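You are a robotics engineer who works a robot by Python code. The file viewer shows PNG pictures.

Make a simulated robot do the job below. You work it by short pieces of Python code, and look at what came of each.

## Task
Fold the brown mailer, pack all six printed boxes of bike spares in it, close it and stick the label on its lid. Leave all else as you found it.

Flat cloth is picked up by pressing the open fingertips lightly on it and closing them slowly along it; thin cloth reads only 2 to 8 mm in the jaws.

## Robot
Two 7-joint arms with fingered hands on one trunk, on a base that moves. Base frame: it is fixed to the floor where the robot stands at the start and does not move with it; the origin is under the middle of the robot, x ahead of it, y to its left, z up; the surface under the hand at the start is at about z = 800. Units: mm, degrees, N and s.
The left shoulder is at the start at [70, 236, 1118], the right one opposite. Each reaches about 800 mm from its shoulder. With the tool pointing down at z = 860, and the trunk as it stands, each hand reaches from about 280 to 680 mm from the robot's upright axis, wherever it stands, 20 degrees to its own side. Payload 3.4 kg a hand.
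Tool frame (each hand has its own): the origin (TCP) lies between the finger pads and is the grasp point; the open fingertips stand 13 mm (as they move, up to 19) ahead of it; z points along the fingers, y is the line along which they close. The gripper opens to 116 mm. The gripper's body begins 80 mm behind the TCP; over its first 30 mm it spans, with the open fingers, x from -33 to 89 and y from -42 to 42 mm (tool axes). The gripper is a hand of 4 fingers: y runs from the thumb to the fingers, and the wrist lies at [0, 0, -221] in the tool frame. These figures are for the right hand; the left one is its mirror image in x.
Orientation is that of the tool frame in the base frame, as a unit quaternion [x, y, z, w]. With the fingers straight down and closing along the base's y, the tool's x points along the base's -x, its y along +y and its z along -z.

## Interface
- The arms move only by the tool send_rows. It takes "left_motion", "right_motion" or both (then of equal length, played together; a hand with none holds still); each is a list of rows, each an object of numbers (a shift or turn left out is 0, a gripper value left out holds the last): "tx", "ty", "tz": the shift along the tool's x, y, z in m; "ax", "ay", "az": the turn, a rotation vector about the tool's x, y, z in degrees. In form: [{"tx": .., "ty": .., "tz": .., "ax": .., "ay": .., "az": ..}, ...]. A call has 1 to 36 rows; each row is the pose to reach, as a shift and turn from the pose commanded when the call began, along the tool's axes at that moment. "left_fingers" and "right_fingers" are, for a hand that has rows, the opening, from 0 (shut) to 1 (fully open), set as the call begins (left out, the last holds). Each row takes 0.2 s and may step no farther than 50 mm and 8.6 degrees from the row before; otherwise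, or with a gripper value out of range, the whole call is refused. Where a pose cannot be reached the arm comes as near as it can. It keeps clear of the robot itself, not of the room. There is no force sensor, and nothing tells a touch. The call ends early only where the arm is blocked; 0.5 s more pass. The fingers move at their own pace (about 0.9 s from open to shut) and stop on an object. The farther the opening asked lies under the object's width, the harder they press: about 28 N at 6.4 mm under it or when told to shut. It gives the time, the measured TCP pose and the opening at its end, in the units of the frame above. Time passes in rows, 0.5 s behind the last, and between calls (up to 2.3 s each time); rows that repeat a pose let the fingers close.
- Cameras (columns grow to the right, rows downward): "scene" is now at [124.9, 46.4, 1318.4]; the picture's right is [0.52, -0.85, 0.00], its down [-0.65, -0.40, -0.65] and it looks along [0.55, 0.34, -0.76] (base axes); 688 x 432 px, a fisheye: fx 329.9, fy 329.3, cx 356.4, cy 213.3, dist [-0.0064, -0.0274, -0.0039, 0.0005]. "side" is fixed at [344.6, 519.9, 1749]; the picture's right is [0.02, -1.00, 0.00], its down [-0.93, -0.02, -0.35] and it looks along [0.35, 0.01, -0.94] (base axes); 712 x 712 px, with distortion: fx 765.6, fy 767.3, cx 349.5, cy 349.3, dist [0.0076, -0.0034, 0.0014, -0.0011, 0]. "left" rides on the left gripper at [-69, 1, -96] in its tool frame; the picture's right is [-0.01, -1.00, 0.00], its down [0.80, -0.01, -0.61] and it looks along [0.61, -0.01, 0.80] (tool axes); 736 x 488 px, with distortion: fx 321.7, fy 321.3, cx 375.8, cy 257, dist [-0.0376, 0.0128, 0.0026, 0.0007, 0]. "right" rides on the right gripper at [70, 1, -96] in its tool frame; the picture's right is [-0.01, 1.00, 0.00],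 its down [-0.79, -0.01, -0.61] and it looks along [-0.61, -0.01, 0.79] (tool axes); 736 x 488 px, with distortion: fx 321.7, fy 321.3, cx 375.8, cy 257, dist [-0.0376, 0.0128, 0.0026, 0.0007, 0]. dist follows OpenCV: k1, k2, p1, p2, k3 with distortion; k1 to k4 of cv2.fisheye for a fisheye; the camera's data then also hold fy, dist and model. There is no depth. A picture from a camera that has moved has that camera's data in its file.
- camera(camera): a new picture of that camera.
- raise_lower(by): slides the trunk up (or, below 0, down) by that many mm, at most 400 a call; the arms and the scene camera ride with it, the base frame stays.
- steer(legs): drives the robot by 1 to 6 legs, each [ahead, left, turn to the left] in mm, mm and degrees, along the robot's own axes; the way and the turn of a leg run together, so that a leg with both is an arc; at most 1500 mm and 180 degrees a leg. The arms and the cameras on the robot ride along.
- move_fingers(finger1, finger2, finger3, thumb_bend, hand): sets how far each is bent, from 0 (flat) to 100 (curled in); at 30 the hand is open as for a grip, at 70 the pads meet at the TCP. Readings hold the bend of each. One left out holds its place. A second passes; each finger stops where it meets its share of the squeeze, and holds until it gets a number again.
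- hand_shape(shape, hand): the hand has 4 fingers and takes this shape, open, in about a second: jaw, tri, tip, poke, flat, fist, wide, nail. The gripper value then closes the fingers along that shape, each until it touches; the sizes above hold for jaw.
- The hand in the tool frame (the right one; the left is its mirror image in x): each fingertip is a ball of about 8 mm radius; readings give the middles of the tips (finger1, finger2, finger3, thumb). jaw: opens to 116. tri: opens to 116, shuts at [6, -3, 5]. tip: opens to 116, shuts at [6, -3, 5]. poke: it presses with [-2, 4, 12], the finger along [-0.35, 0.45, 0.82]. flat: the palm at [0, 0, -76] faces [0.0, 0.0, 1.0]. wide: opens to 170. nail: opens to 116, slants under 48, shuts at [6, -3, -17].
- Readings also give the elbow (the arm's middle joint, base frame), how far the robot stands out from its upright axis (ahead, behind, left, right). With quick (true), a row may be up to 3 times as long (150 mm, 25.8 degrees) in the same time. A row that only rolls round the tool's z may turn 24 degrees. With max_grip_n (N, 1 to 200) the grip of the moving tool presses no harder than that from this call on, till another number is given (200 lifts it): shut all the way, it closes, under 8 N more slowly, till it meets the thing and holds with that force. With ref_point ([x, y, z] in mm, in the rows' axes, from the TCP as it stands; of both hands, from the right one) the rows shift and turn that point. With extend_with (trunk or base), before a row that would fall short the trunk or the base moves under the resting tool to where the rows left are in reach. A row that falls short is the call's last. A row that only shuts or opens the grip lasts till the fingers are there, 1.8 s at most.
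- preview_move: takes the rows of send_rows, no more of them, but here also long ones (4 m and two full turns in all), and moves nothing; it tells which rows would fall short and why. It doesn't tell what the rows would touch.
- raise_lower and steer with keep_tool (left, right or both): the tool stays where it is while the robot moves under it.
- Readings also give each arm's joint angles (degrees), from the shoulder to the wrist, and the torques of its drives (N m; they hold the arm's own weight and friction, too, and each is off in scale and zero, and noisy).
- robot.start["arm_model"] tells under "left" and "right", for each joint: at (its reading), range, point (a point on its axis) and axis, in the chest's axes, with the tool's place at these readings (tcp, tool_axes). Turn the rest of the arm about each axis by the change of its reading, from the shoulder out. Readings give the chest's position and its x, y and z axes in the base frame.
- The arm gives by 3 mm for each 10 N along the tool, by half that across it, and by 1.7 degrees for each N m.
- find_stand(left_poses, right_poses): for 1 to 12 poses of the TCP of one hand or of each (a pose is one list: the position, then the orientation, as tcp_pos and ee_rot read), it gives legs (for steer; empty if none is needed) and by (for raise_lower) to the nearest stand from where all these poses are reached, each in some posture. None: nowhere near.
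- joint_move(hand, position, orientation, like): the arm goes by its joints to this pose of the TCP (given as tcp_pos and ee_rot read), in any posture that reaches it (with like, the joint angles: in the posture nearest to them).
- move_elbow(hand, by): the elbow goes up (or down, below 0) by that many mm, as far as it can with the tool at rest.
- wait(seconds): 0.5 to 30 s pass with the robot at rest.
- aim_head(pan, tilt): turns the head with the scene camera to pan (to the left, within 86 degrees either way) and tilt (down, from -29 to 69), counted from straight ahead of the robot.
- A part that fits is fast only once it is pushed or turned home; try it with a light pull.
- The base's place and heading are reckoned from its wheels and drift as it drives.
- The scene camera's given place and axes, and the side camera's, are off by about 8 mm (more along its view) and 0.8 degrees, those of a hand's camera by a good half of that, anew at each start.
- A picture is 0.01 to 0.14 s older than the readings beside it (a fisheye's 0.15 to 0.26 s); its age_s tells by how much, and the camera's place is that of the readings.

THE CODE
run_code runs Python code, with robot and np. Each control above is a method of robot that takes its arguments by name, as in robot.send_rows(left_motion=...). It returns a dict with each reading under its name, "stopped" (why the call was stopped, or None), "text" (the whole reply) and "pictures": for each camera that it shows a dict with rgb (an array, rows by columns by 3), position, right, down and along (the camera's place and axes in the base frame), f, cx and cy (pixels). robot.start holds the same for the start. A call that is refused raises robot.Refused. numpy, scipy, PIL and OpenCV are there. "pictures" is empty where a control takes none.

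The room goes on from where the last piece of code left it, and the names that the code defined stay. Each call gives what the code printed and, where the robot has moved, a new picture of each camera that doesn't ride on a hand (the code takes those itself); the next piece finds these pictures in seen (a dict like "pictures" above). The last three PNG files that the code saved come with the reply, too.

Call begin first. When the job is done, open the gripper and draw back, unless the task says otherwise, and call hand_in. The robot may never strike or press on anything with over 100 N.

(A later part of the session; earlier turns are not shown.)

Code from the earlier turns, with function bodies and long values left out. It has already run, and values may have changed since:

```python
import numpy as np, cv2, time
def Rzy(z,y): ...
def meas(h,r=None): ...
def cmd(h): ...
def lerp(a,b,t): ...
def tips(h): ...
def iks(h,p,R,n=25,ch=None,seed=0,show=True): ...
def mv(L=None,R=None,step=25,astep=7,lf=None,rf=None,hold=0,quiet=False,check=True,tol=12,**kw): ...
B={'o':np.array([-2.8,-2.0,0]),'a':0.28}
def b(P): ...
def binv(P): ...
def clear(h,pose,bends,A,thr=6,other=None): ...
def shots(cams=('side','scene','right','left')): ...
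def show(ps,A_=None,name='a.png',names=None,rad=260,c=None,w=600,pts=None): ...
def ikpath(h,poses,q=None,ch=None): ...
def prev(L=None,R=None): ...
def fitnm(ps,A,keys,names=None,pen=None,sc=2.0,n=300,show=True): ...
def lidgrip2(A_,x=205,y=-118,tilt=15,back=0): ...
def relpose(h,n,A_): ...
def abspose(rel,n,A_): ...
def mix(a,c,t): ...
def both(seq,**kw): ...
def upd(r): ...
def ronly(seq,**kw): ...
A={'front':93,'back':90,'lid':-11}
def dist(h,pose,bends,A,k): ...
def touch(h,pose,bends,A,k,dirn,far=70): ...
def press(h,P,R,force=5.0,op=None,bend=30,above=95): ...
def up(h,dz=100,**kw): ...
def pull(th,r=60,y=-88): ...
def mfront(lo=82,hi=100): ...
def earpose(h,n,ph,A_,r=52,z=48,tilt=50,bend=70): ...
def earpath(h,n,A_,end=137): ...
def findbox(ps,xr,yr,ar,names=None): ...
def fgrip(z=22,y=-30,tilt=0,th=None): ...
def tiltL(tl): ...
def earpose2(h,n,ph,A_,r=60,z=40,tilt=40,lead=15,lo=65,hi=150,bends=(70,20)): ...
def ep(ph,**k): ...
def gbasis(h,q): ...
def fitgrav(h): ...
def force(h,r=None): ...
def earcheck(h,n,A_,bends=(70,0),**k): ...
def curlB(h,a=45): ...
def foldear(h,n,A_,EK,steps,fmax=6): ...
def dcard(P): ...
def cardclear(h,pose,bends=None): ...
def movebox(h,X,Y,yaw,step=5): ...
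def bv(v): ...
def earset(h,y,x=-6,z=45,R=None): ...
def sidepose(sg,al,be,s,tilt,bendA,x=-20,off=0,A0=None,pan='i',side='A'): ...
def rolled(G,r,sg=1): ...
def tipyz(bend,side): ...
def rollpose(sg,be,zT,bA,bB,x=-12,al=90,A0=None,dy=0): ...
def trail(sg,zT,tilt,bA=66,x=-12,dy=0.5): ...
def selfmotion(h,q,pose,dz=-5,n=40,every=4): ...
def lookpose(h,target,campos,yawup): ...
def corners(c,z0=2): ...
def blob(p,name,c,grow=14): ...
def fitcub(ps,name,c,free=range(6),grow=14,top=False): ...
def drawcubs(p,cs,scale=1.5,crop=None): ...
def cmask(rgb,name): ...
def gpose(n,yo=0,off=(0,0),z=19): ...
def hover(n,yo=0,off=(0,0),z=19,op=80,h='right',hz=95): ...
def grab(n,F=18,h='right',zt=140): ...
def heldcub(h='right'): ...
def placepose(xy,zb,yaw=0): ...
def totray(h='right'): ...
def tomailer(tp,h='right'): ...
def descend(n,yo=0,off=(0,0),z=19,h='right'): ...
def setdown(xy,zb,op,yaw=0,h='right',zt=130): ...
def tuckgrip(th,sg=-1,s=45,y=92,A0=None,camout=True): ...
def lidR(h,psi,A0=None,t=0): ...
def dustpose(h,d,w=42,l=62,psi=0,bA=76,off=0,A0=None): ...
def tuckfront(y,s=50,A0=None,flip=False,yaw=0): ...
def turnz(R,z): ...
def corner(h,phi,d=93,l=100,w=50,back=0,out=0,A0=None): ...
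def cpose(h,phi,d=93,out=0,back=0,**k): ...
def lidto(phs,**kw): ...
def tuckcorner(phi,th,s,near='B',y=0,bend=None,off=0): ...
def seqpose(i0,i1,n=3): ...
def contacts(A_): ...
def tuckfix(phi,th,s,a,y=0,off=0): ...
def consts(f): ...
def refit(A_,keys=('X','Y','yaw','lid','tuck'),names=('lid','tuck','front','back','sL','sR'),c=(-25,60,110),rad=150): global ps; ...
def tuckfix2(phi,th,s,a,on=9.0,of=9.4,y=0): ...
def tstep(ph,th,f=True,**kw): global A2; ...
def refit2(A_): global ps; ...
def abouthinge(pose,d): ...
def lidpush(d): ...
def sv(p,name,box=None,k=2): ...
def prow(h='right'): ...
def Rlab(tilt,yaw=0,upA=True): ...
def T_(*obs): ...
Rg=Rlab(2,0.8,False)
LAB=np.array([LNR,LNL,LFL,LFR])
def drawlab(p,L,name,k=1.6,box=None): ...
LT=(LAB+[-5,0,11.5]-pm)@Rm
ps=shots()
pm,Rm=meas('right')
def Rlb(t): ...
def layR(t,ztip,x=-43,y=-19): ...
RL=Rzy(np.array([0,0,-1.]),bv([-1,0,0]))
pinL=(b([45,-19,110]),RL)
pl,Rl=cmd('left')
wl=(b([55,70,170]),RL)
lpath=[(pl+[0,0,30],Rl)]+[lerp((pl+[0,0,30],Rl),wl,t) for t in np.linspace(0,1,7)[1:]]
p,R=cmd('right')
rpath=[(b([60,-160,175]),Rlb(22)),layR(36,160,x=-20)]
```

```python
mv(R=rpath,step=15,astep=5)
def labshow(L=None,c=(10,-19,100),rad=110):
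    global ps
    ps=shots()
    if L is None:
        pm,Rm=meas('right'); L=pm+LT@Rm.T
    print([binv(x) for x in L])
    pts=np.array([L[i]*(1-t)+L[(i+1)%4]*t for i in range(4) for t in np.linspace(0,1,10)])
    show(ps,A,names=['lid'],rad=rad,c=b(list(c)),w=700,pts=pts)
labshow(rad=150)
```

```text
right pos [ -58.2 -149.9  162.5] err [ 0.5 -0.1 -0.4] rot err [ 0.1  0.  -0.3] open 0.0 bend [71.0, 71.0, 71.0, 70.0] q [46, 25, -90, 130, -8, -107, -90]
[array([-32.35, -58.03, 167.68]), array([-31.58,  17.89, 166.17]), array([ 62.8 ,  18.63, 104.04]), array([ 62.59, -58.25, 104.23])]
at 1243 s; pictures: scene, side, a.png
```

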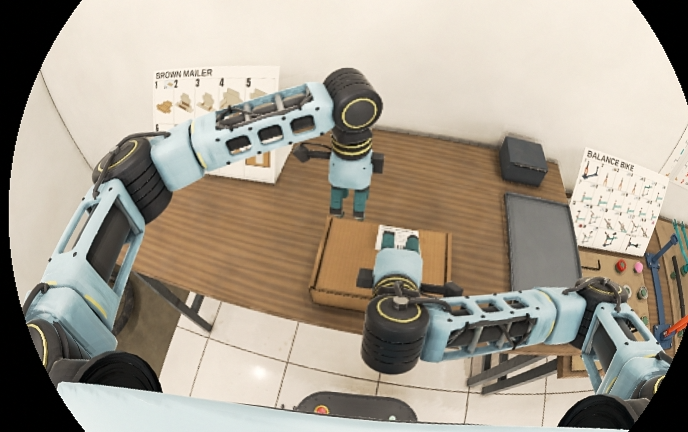

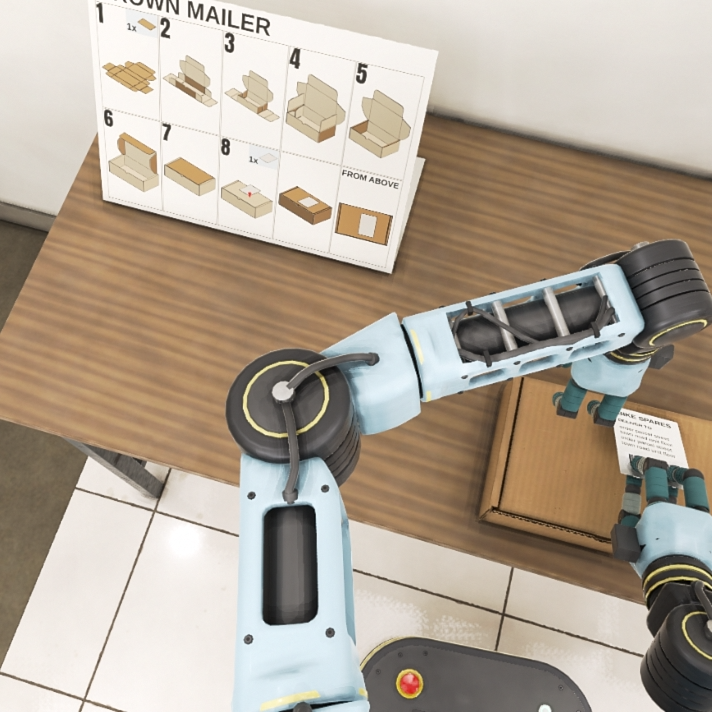

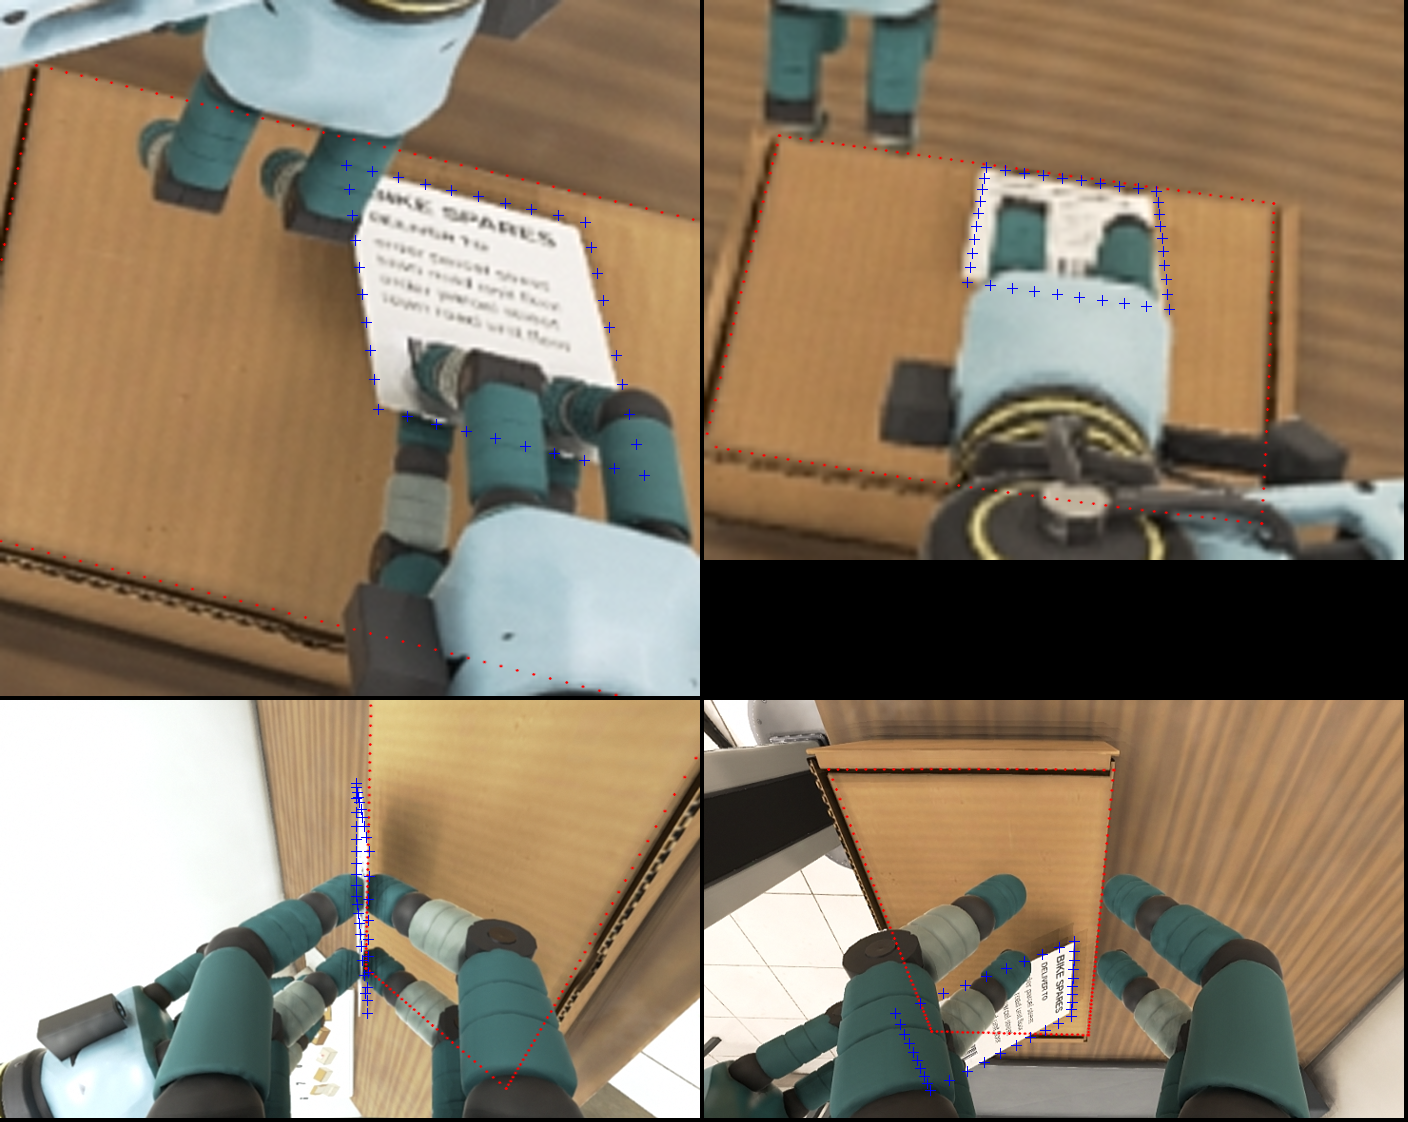

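```python
def arcR(al,t=37): 
    return layR(t,80.5+99.5*np.sin(np.radians(al)),x=56.5-99.5*np.cos(np.radians(al)))
mv(R=[layR(36,145,x=-26.3),arcR(33.6,36)],step=5)
mv(R=[arcR(a_) for a_ in (31,28,25,22)],step=4,max_grip_n=5)
print(force('right'))
def labL(al,xf=56.5,y=-19):
    c,s=np.cos(np.radians(al)),np.sin(np.radians(al))
    return np.array([b([xf-114*c,y-38,80.5+114*s]),b([xf-114*c,y+38,80.5+114*s]),b([xf,y+38,80.5]),b([xf,y-38,80.5])])
labshow(labL(22),rad=130)
```

```text
right pos [ -66.  -150.1  139.6] err [-0.9  0.1  1.1] rot err [ 0.1  0.  -0.3] open 0.0 bend [71.0, 71.0, 71.0, 70.0] q [44, 26, -93, 128, -11, -105, -88]
right pos [ -74.  -150.3  122.1] err [0.3 0.4 1.3] rot err [-0.2 -0.1 -0.3] open 0.0 bend [70.0, 71.0, 71.0, 70.0] q [43, 26, -95, 127, -13, -104, -86]
[-0.2 -0.1 -0.2]
[array([-49.2 , -57.  , 123.21]), array([-49.2 ,  19.  , 123.21]), array([56.5, 19. , 80.5]), array([ 56.5, -57. ,  80.5])]
at 1246 s; pictures: scene, side, a.png
```

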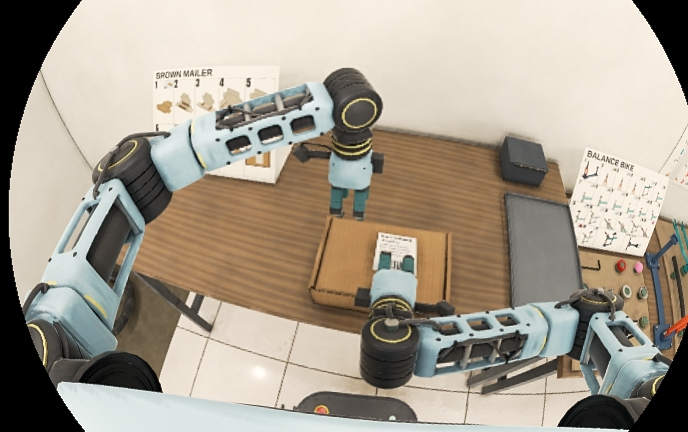

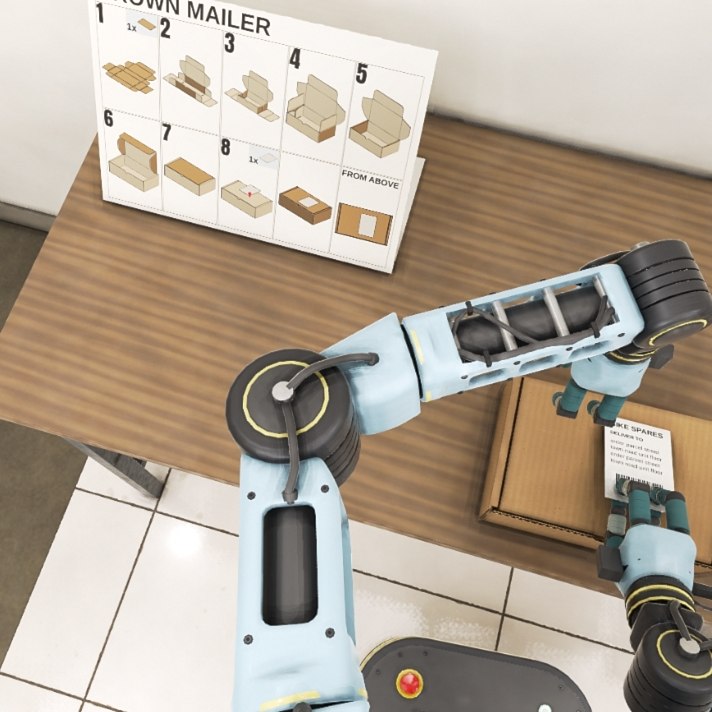

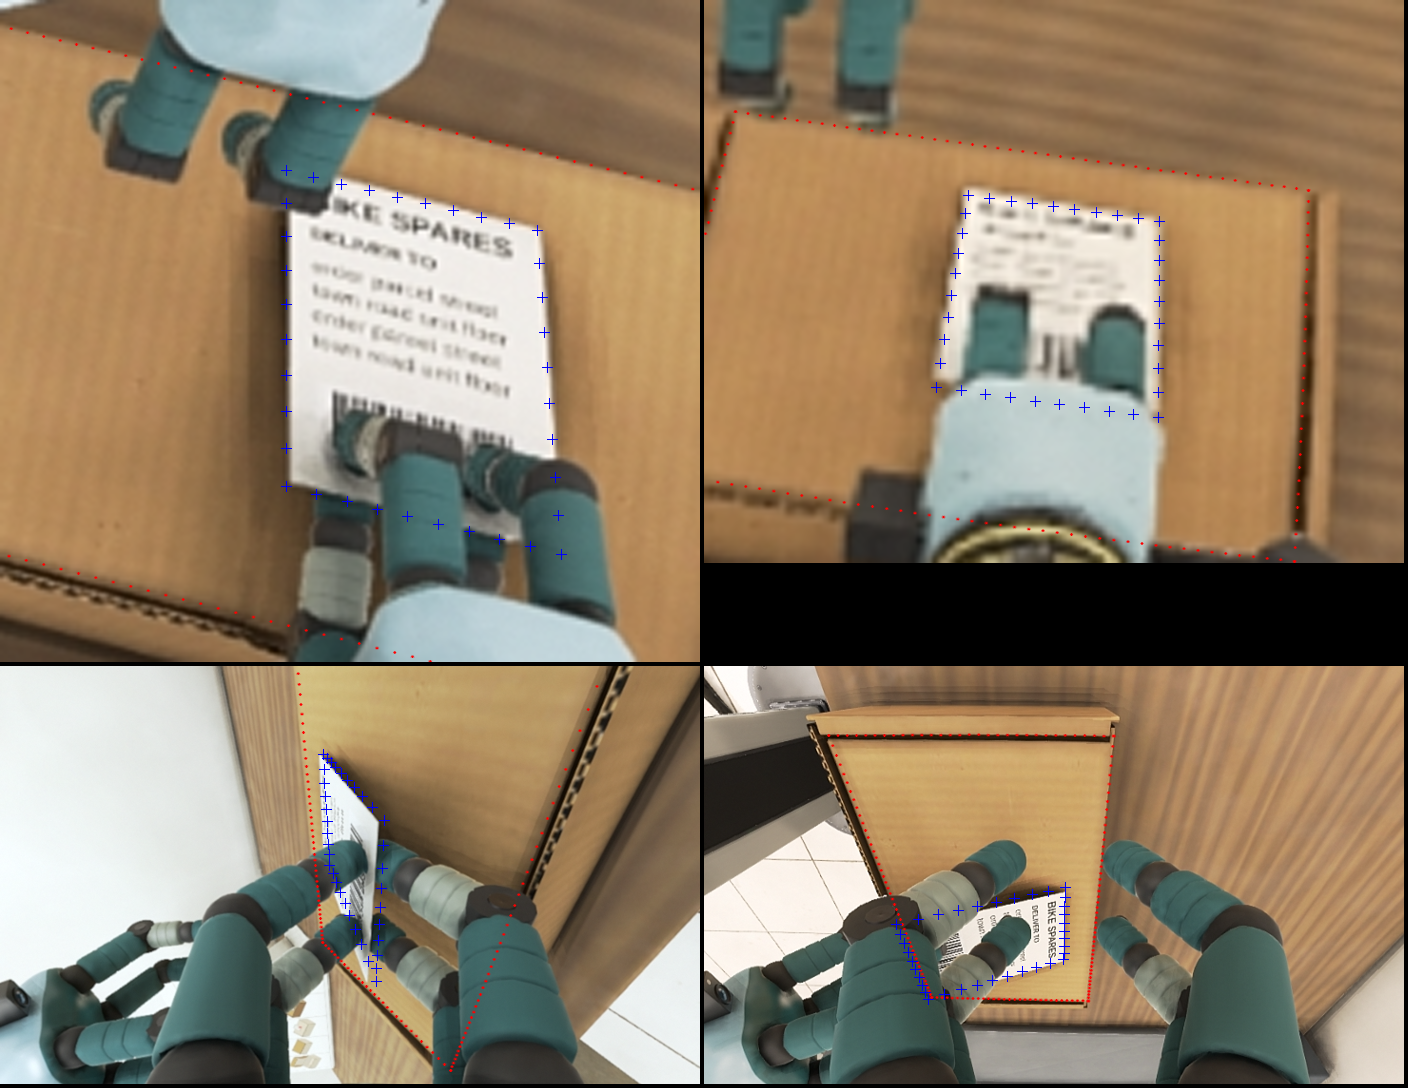

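```python
mv(R=[arcR(a_,38) for a_ in (19,16,13.5,11.5)],step=4)
print(force('right'))
tl=(tips('left')-meas('left')[0])@meas('left')[1]; print(tl)
def pinLp(x,y,z): # centre of the A pair at x,y,z
    return (b([x,y,z])-RL@tl[:2].mean(0),RL)
hov=pinLp(49,-19,112)
print(clear('left',hov,(60,60),A,thr=10))
mv(L=[pinLp(49,-19,150),hov],step=15)
labshow(labL(11.5),rad=130)
```

```text
right pos [ -80.  -151.4  102.2] err [-0.4 -0.4 -1.2] rot err [ 0.1  0.1 -0. ] open 0.0 bend [70.0, 70.0, 71.0, 70.0] q [41, 26, -96, 125, -13, -102, -84]
[ 0.8 -0.  -1.5]
[[-19.2  22.1   5.1]
 [ 19.4  21.9   4.9]
 [ 19.2 -23.    5.4]
 [-18.5 -21.6   5.3]]
[]
left pos [  36.3 -144.3  118. ] err [0.1 0.3 1. ] rot err [-0.1  0.1  0. ] open 27.6 bend [60.0, 60.0, 60.0, 61.0] q [73, 2, -84, 65, 72, -88, -120]
[array([-55.21, -57.  , 103.23]), array([-55.21,  19.  , 103.23]), array([56.5, 19. , 80.5]), array([ 56.5, -57. ,  80.5])]
at 1251 s; pictures: scene, side, a.png
```

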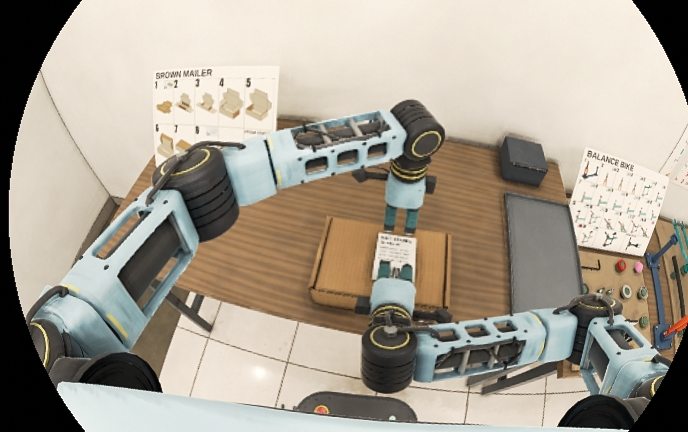

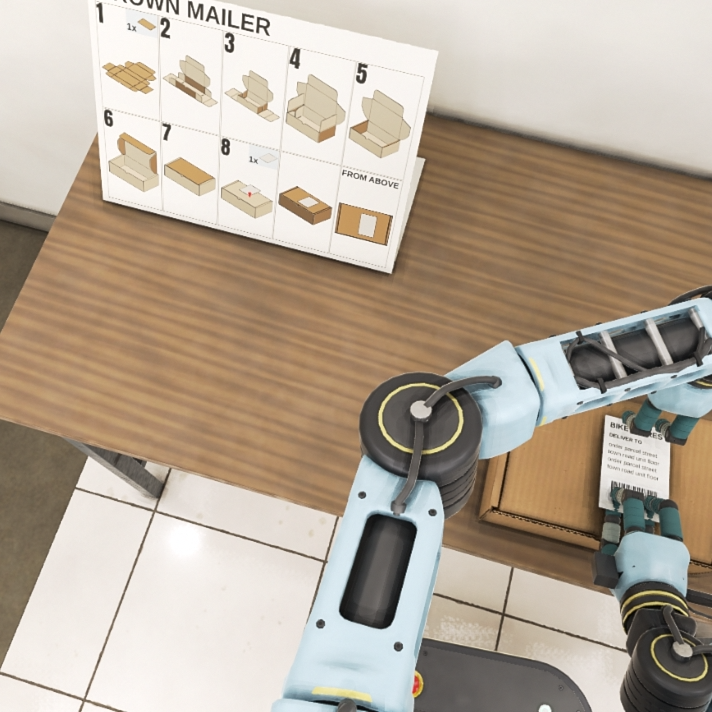

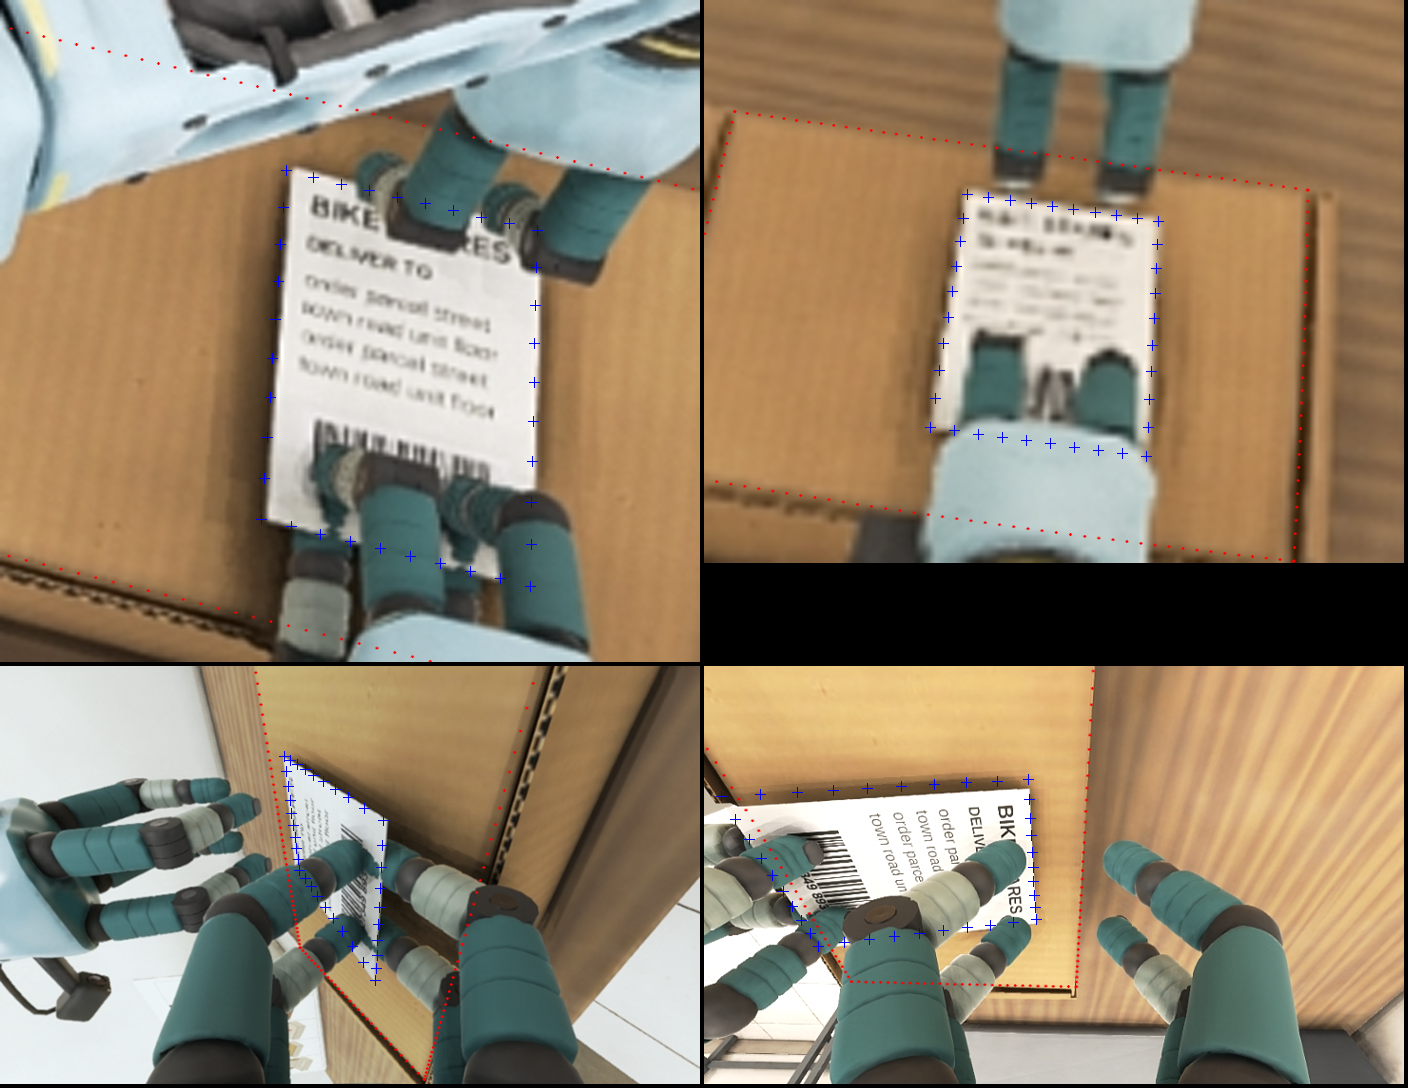

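```python
mv(L=pinLp(48,-21,96),step=6)
for z in (92,90,88.5,87,85.5):
    mv(L=pinLp(48,-21,z),step=3,quiet=True); f=force('left'); print(z,f,binv(tips('left')[:2].mean(0)))
    if f[2]<-4: break
labshow(labL(11.5),rad=130)
```

```text
left pos [  35.3 -148.   101.5] err [ 0.  -1.5  0.5] rot err [-0.1  0.1  0. ] open 27.6 bend [60.0, 60.0, 60.0, 61.0] q [71, 1, -84, 64, 71, -86, -120]
92 [ 0.5 -1.  -2.6] [ 47.39 -19.94  93.63]
90 [ 0.5 -0.3 -4.2] [ 48.67 -21.08  91.63]
[array([-55.21, -57.  , 103.23]), array([-55.21,  19.  , 103.23]), array([56.5, 19. , 80.5]), array([ 56.5, -57. ,  80.5])]
at 1253 s; pictures: scene, side, a.png
```

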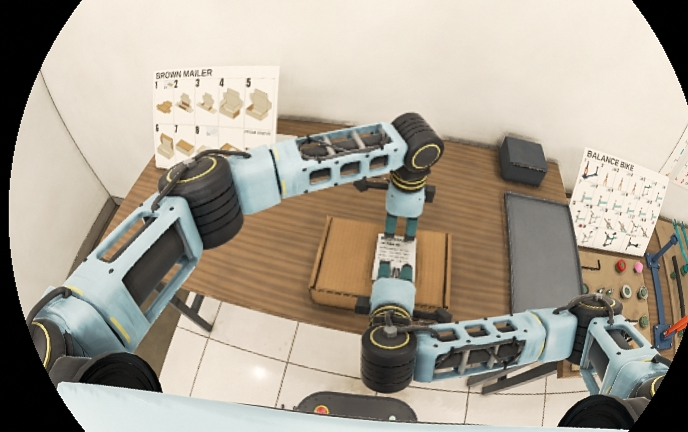

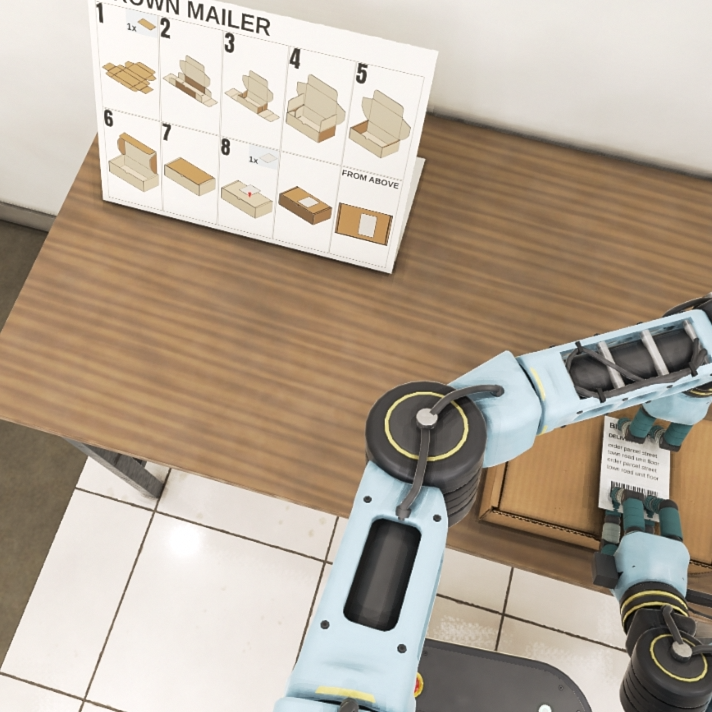

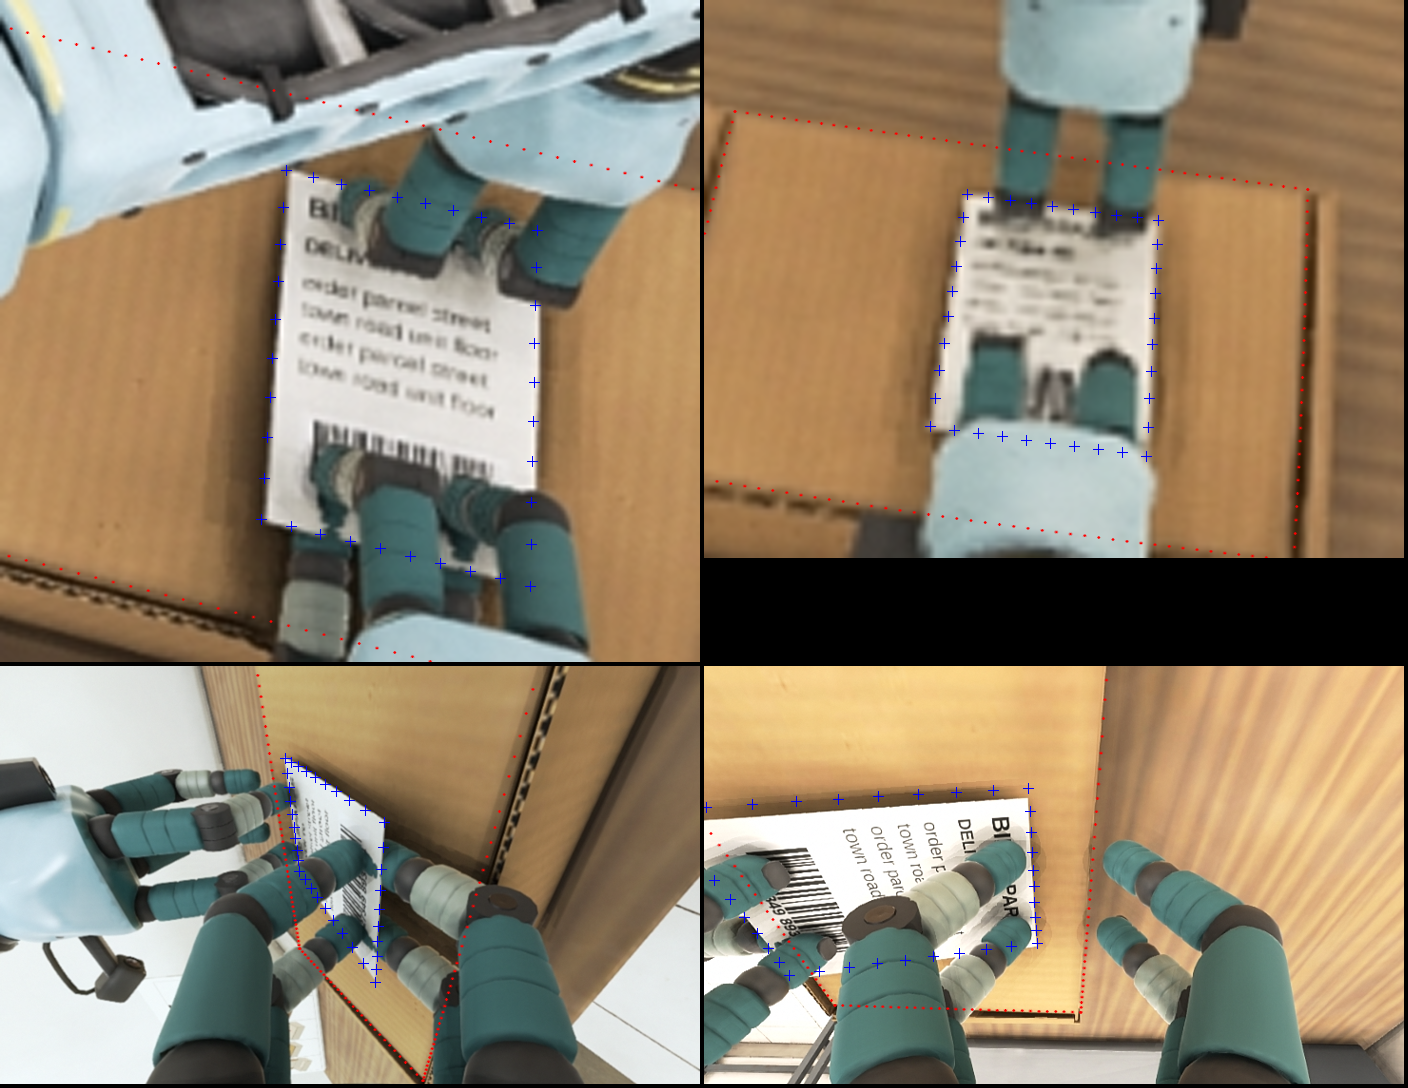

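```python
mv(L=pinLp(48,-21,88),step=3); print(force('left'),binv(tips('left')[:2].mean(0)))
r=robot.move_fingers(finger3=55,thumb_bend=55,hand='right'); upd(r); print(r['right_bend'],force('left'))
print([binv(t) for t in tips('right')])
labshow(labL(11),rad=130)
```

```text
left pos [  34.4 -146.9   97.7] err [-0.9 -0.4  4.7] rot err [-0.3  0.2  0. ] open 28.4 bend [61.0, 61.0, 60.0, 61.0] q [70, 1, -85, 63, 70, -86, -121]
[ 0.5  0.1 -7.1] [ 47.18 -21.15  93.83]
[69.0, 69.0, 68.0, 68.0] [-0.5 -0.1 -7. ]
[array([-45.58, -38.56,  93.64]), array([-44.31,  -0.56,  93.36]), array([-33.38,  -0.1 , 110.08]), array([-31.6 , -36.9 , 110.38])]
[array([-55.41, -57.  , 102.25]), array([-55.41,  19.  , 102.25]), array([56.5, 19. , 80.5]), array([ 56.5, -57. ,  80.5])]
at 1255 s; pictures: scene, side, a.png
```

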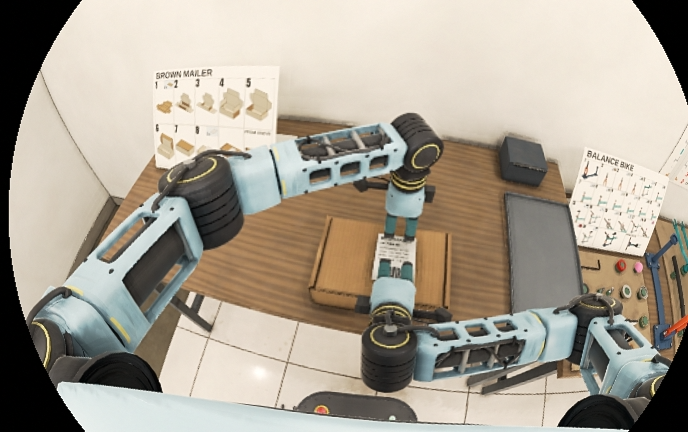

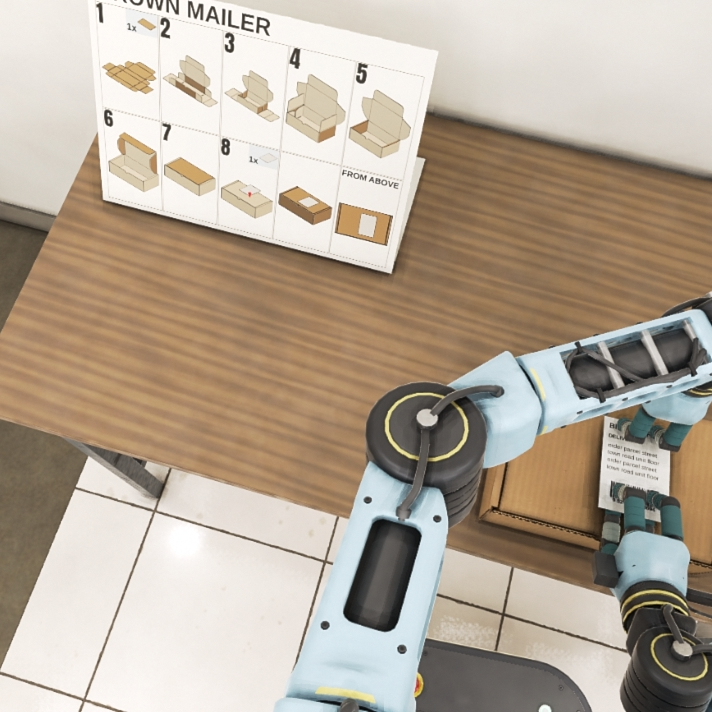

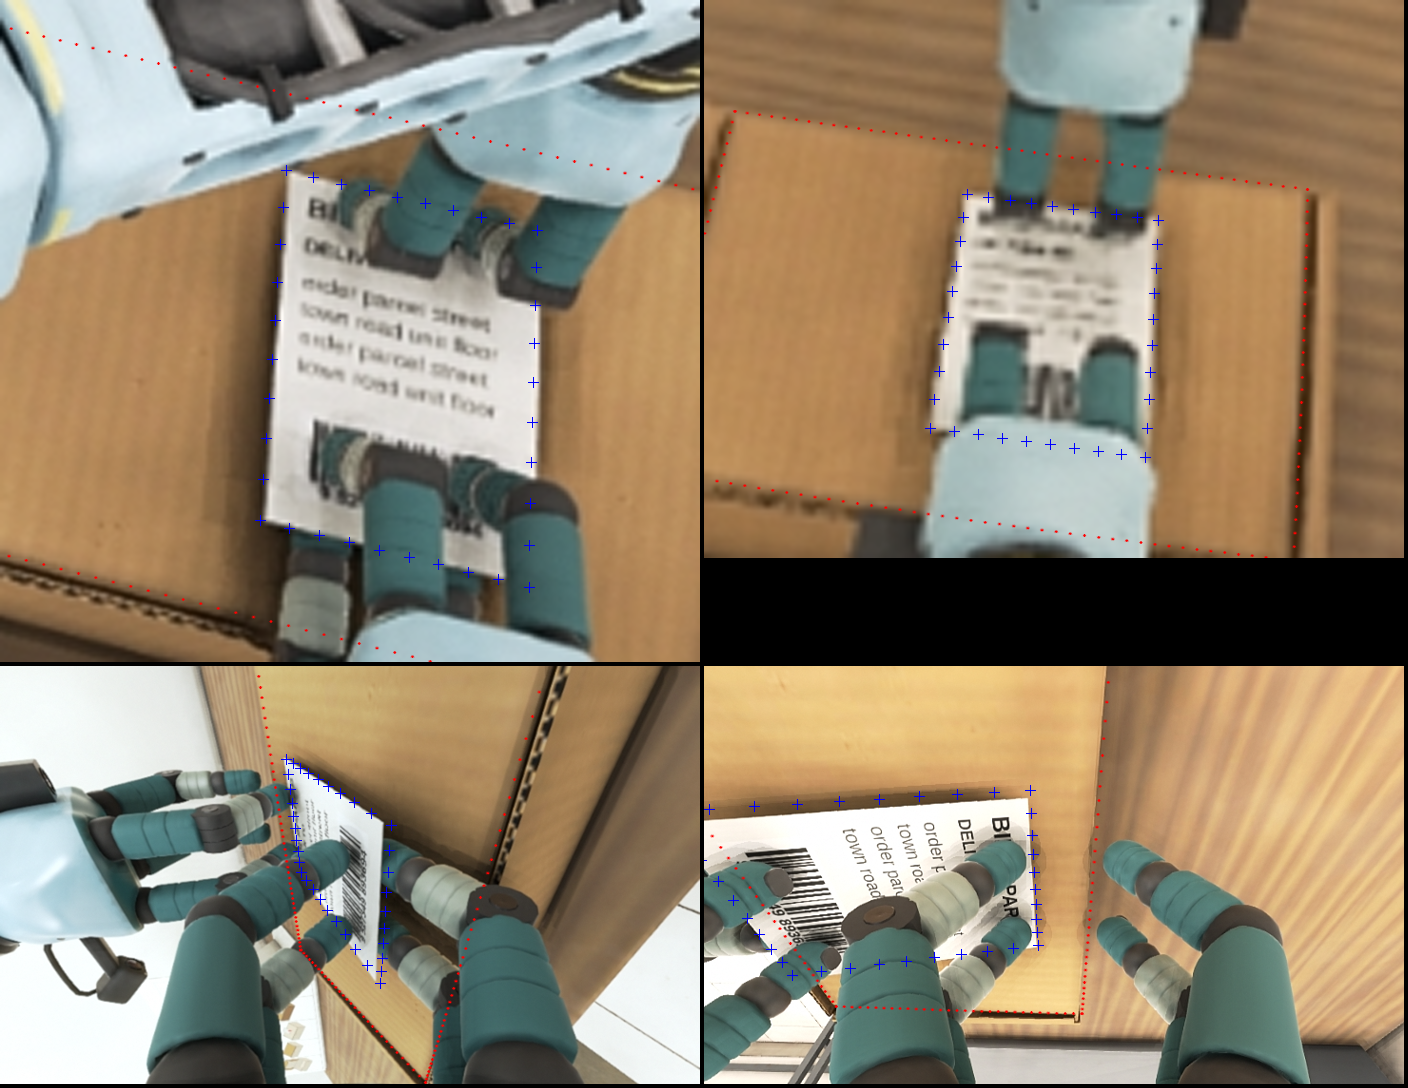

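```python
r=robot.move_fingers(finger3=55,thumb_bend=55,hand='right'); upd(r); print(r['right_bend'])
p,R=cmd('right')
print([clear('right',(p+bv([-d,0,d*0.08]),R),(69,60),A,thr=5) for d in (0,10,20,30,40)])
mv(R=(p+bv([-32,0,2.5]),R),step=3); print(force('left'),force('right'),binv(tips('left')[:2].mean(0)))
labshow(labL(0),rad=130)
```

```text
[69.0, 69.0, 63.0, 57.0]
[[], [], [], [], []]
right pos [-113.2 -151.3  105.7] err [-1.7  1.4 -0.2] rot err [ 0.1  0.1 -0. ] open 24.2 bend [69.0, 69.0, 55.0, 55.0] q [39, 24, -99, 128, -17, -107, -84]
[ 0.8 -0.8 -1.9] [0.1 0.1 0.2] [ 48.06 -21.27  89.45]
[array([-57.5, -57. ,  80.5]), array([-57.5,  19. ,  80.5]), array([56.5, 19. , 80.5]), array([ 56.5, -57. ,  80.5])]
at 1260 s; pictures: scene, side, a.png
```

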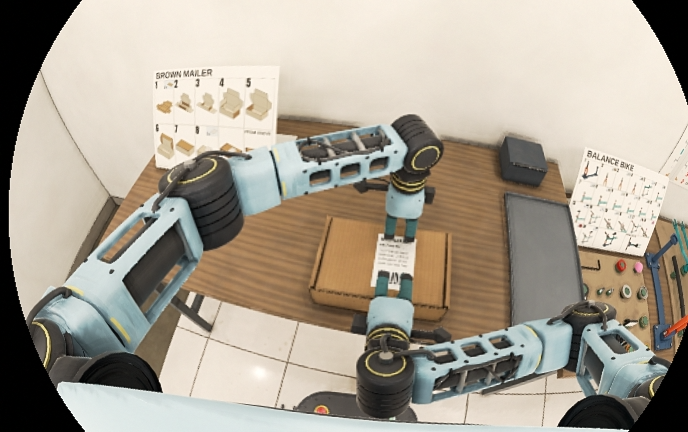

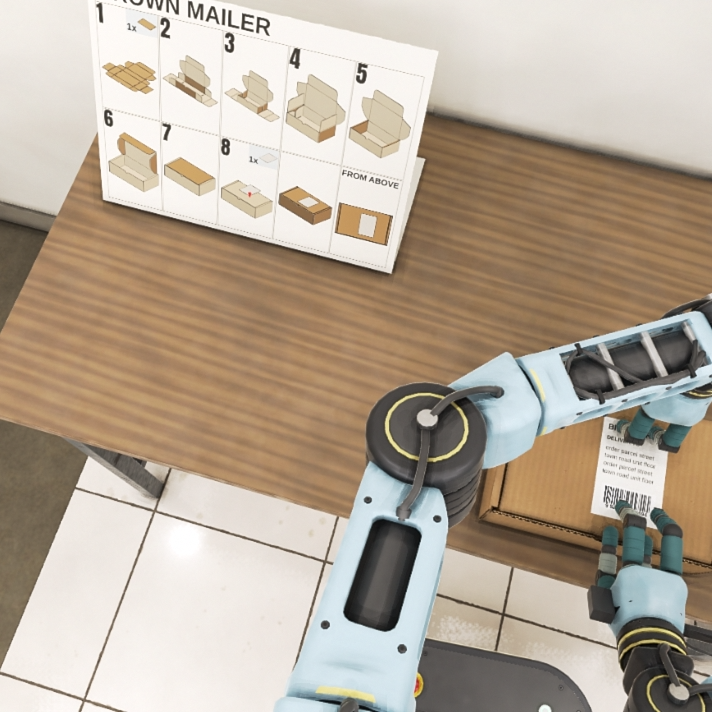

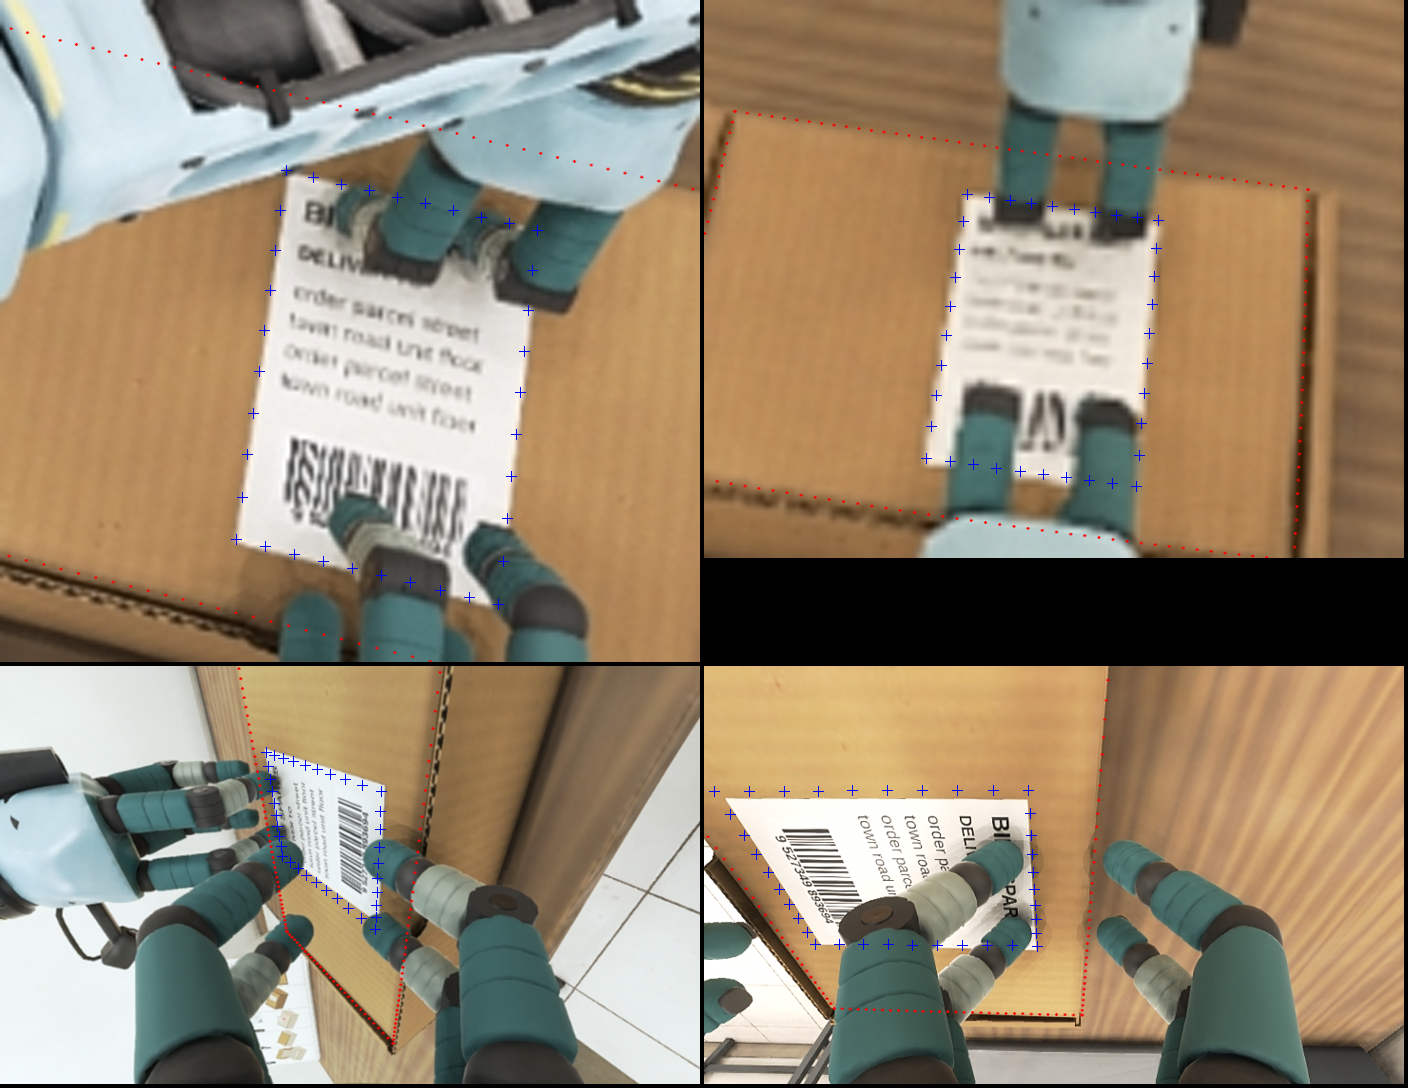

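```python
p,R=cmd('right')
mv(R=[(p+[0,0,35],R),(np.array([30.,-300,170]),Rlb(25)),(np.array([90.,-370,200]),Rlb(25))],step=20,rf=0.6,max_grip_n=200)
def press(x,y,z0=92,zmin=76,F=11,pose=None):
    pose=pose or pinLp
    z=z0
    while z>=zmin:
        mv(L=pose(x,y,z),step=3,quiet=True); f=force('left')
        if f[2]<-F: break
        z-=2
    r=robot.wait(seconds=1.0); upd(r)
    print('pressed',x,y,'cmd z',z,force('left'),[binv(t)[2].round(1) for t in tips('left')])
press(48,-21,z0=86)
labshow(labL(0),rad=170)
```

```text
right pos [  89.5 -371.   200.1] err [-0.5 -1.   0.1] rot err [-0.   0.3  0.1] open 68.9 bend [46.0, 46.0, 46.0, 46.0] q [56, 76, -85, 131, -5, -58, -87]
pressed 48 -21 cmd z 82 [  1.    0.4 -15.8] [np.float64(88.8), np.float64(90.1), np.float64(88.4), np.float64(88.4)]
[array([-57.5, -57. ,  80.5]), array([-57.5,  19. ,  80.5]), array([56.5, 19. , 80.5]), array([ 56.5, -57. ,  80.5])]
at 1267 s; pictures: scene, side, a.png
```

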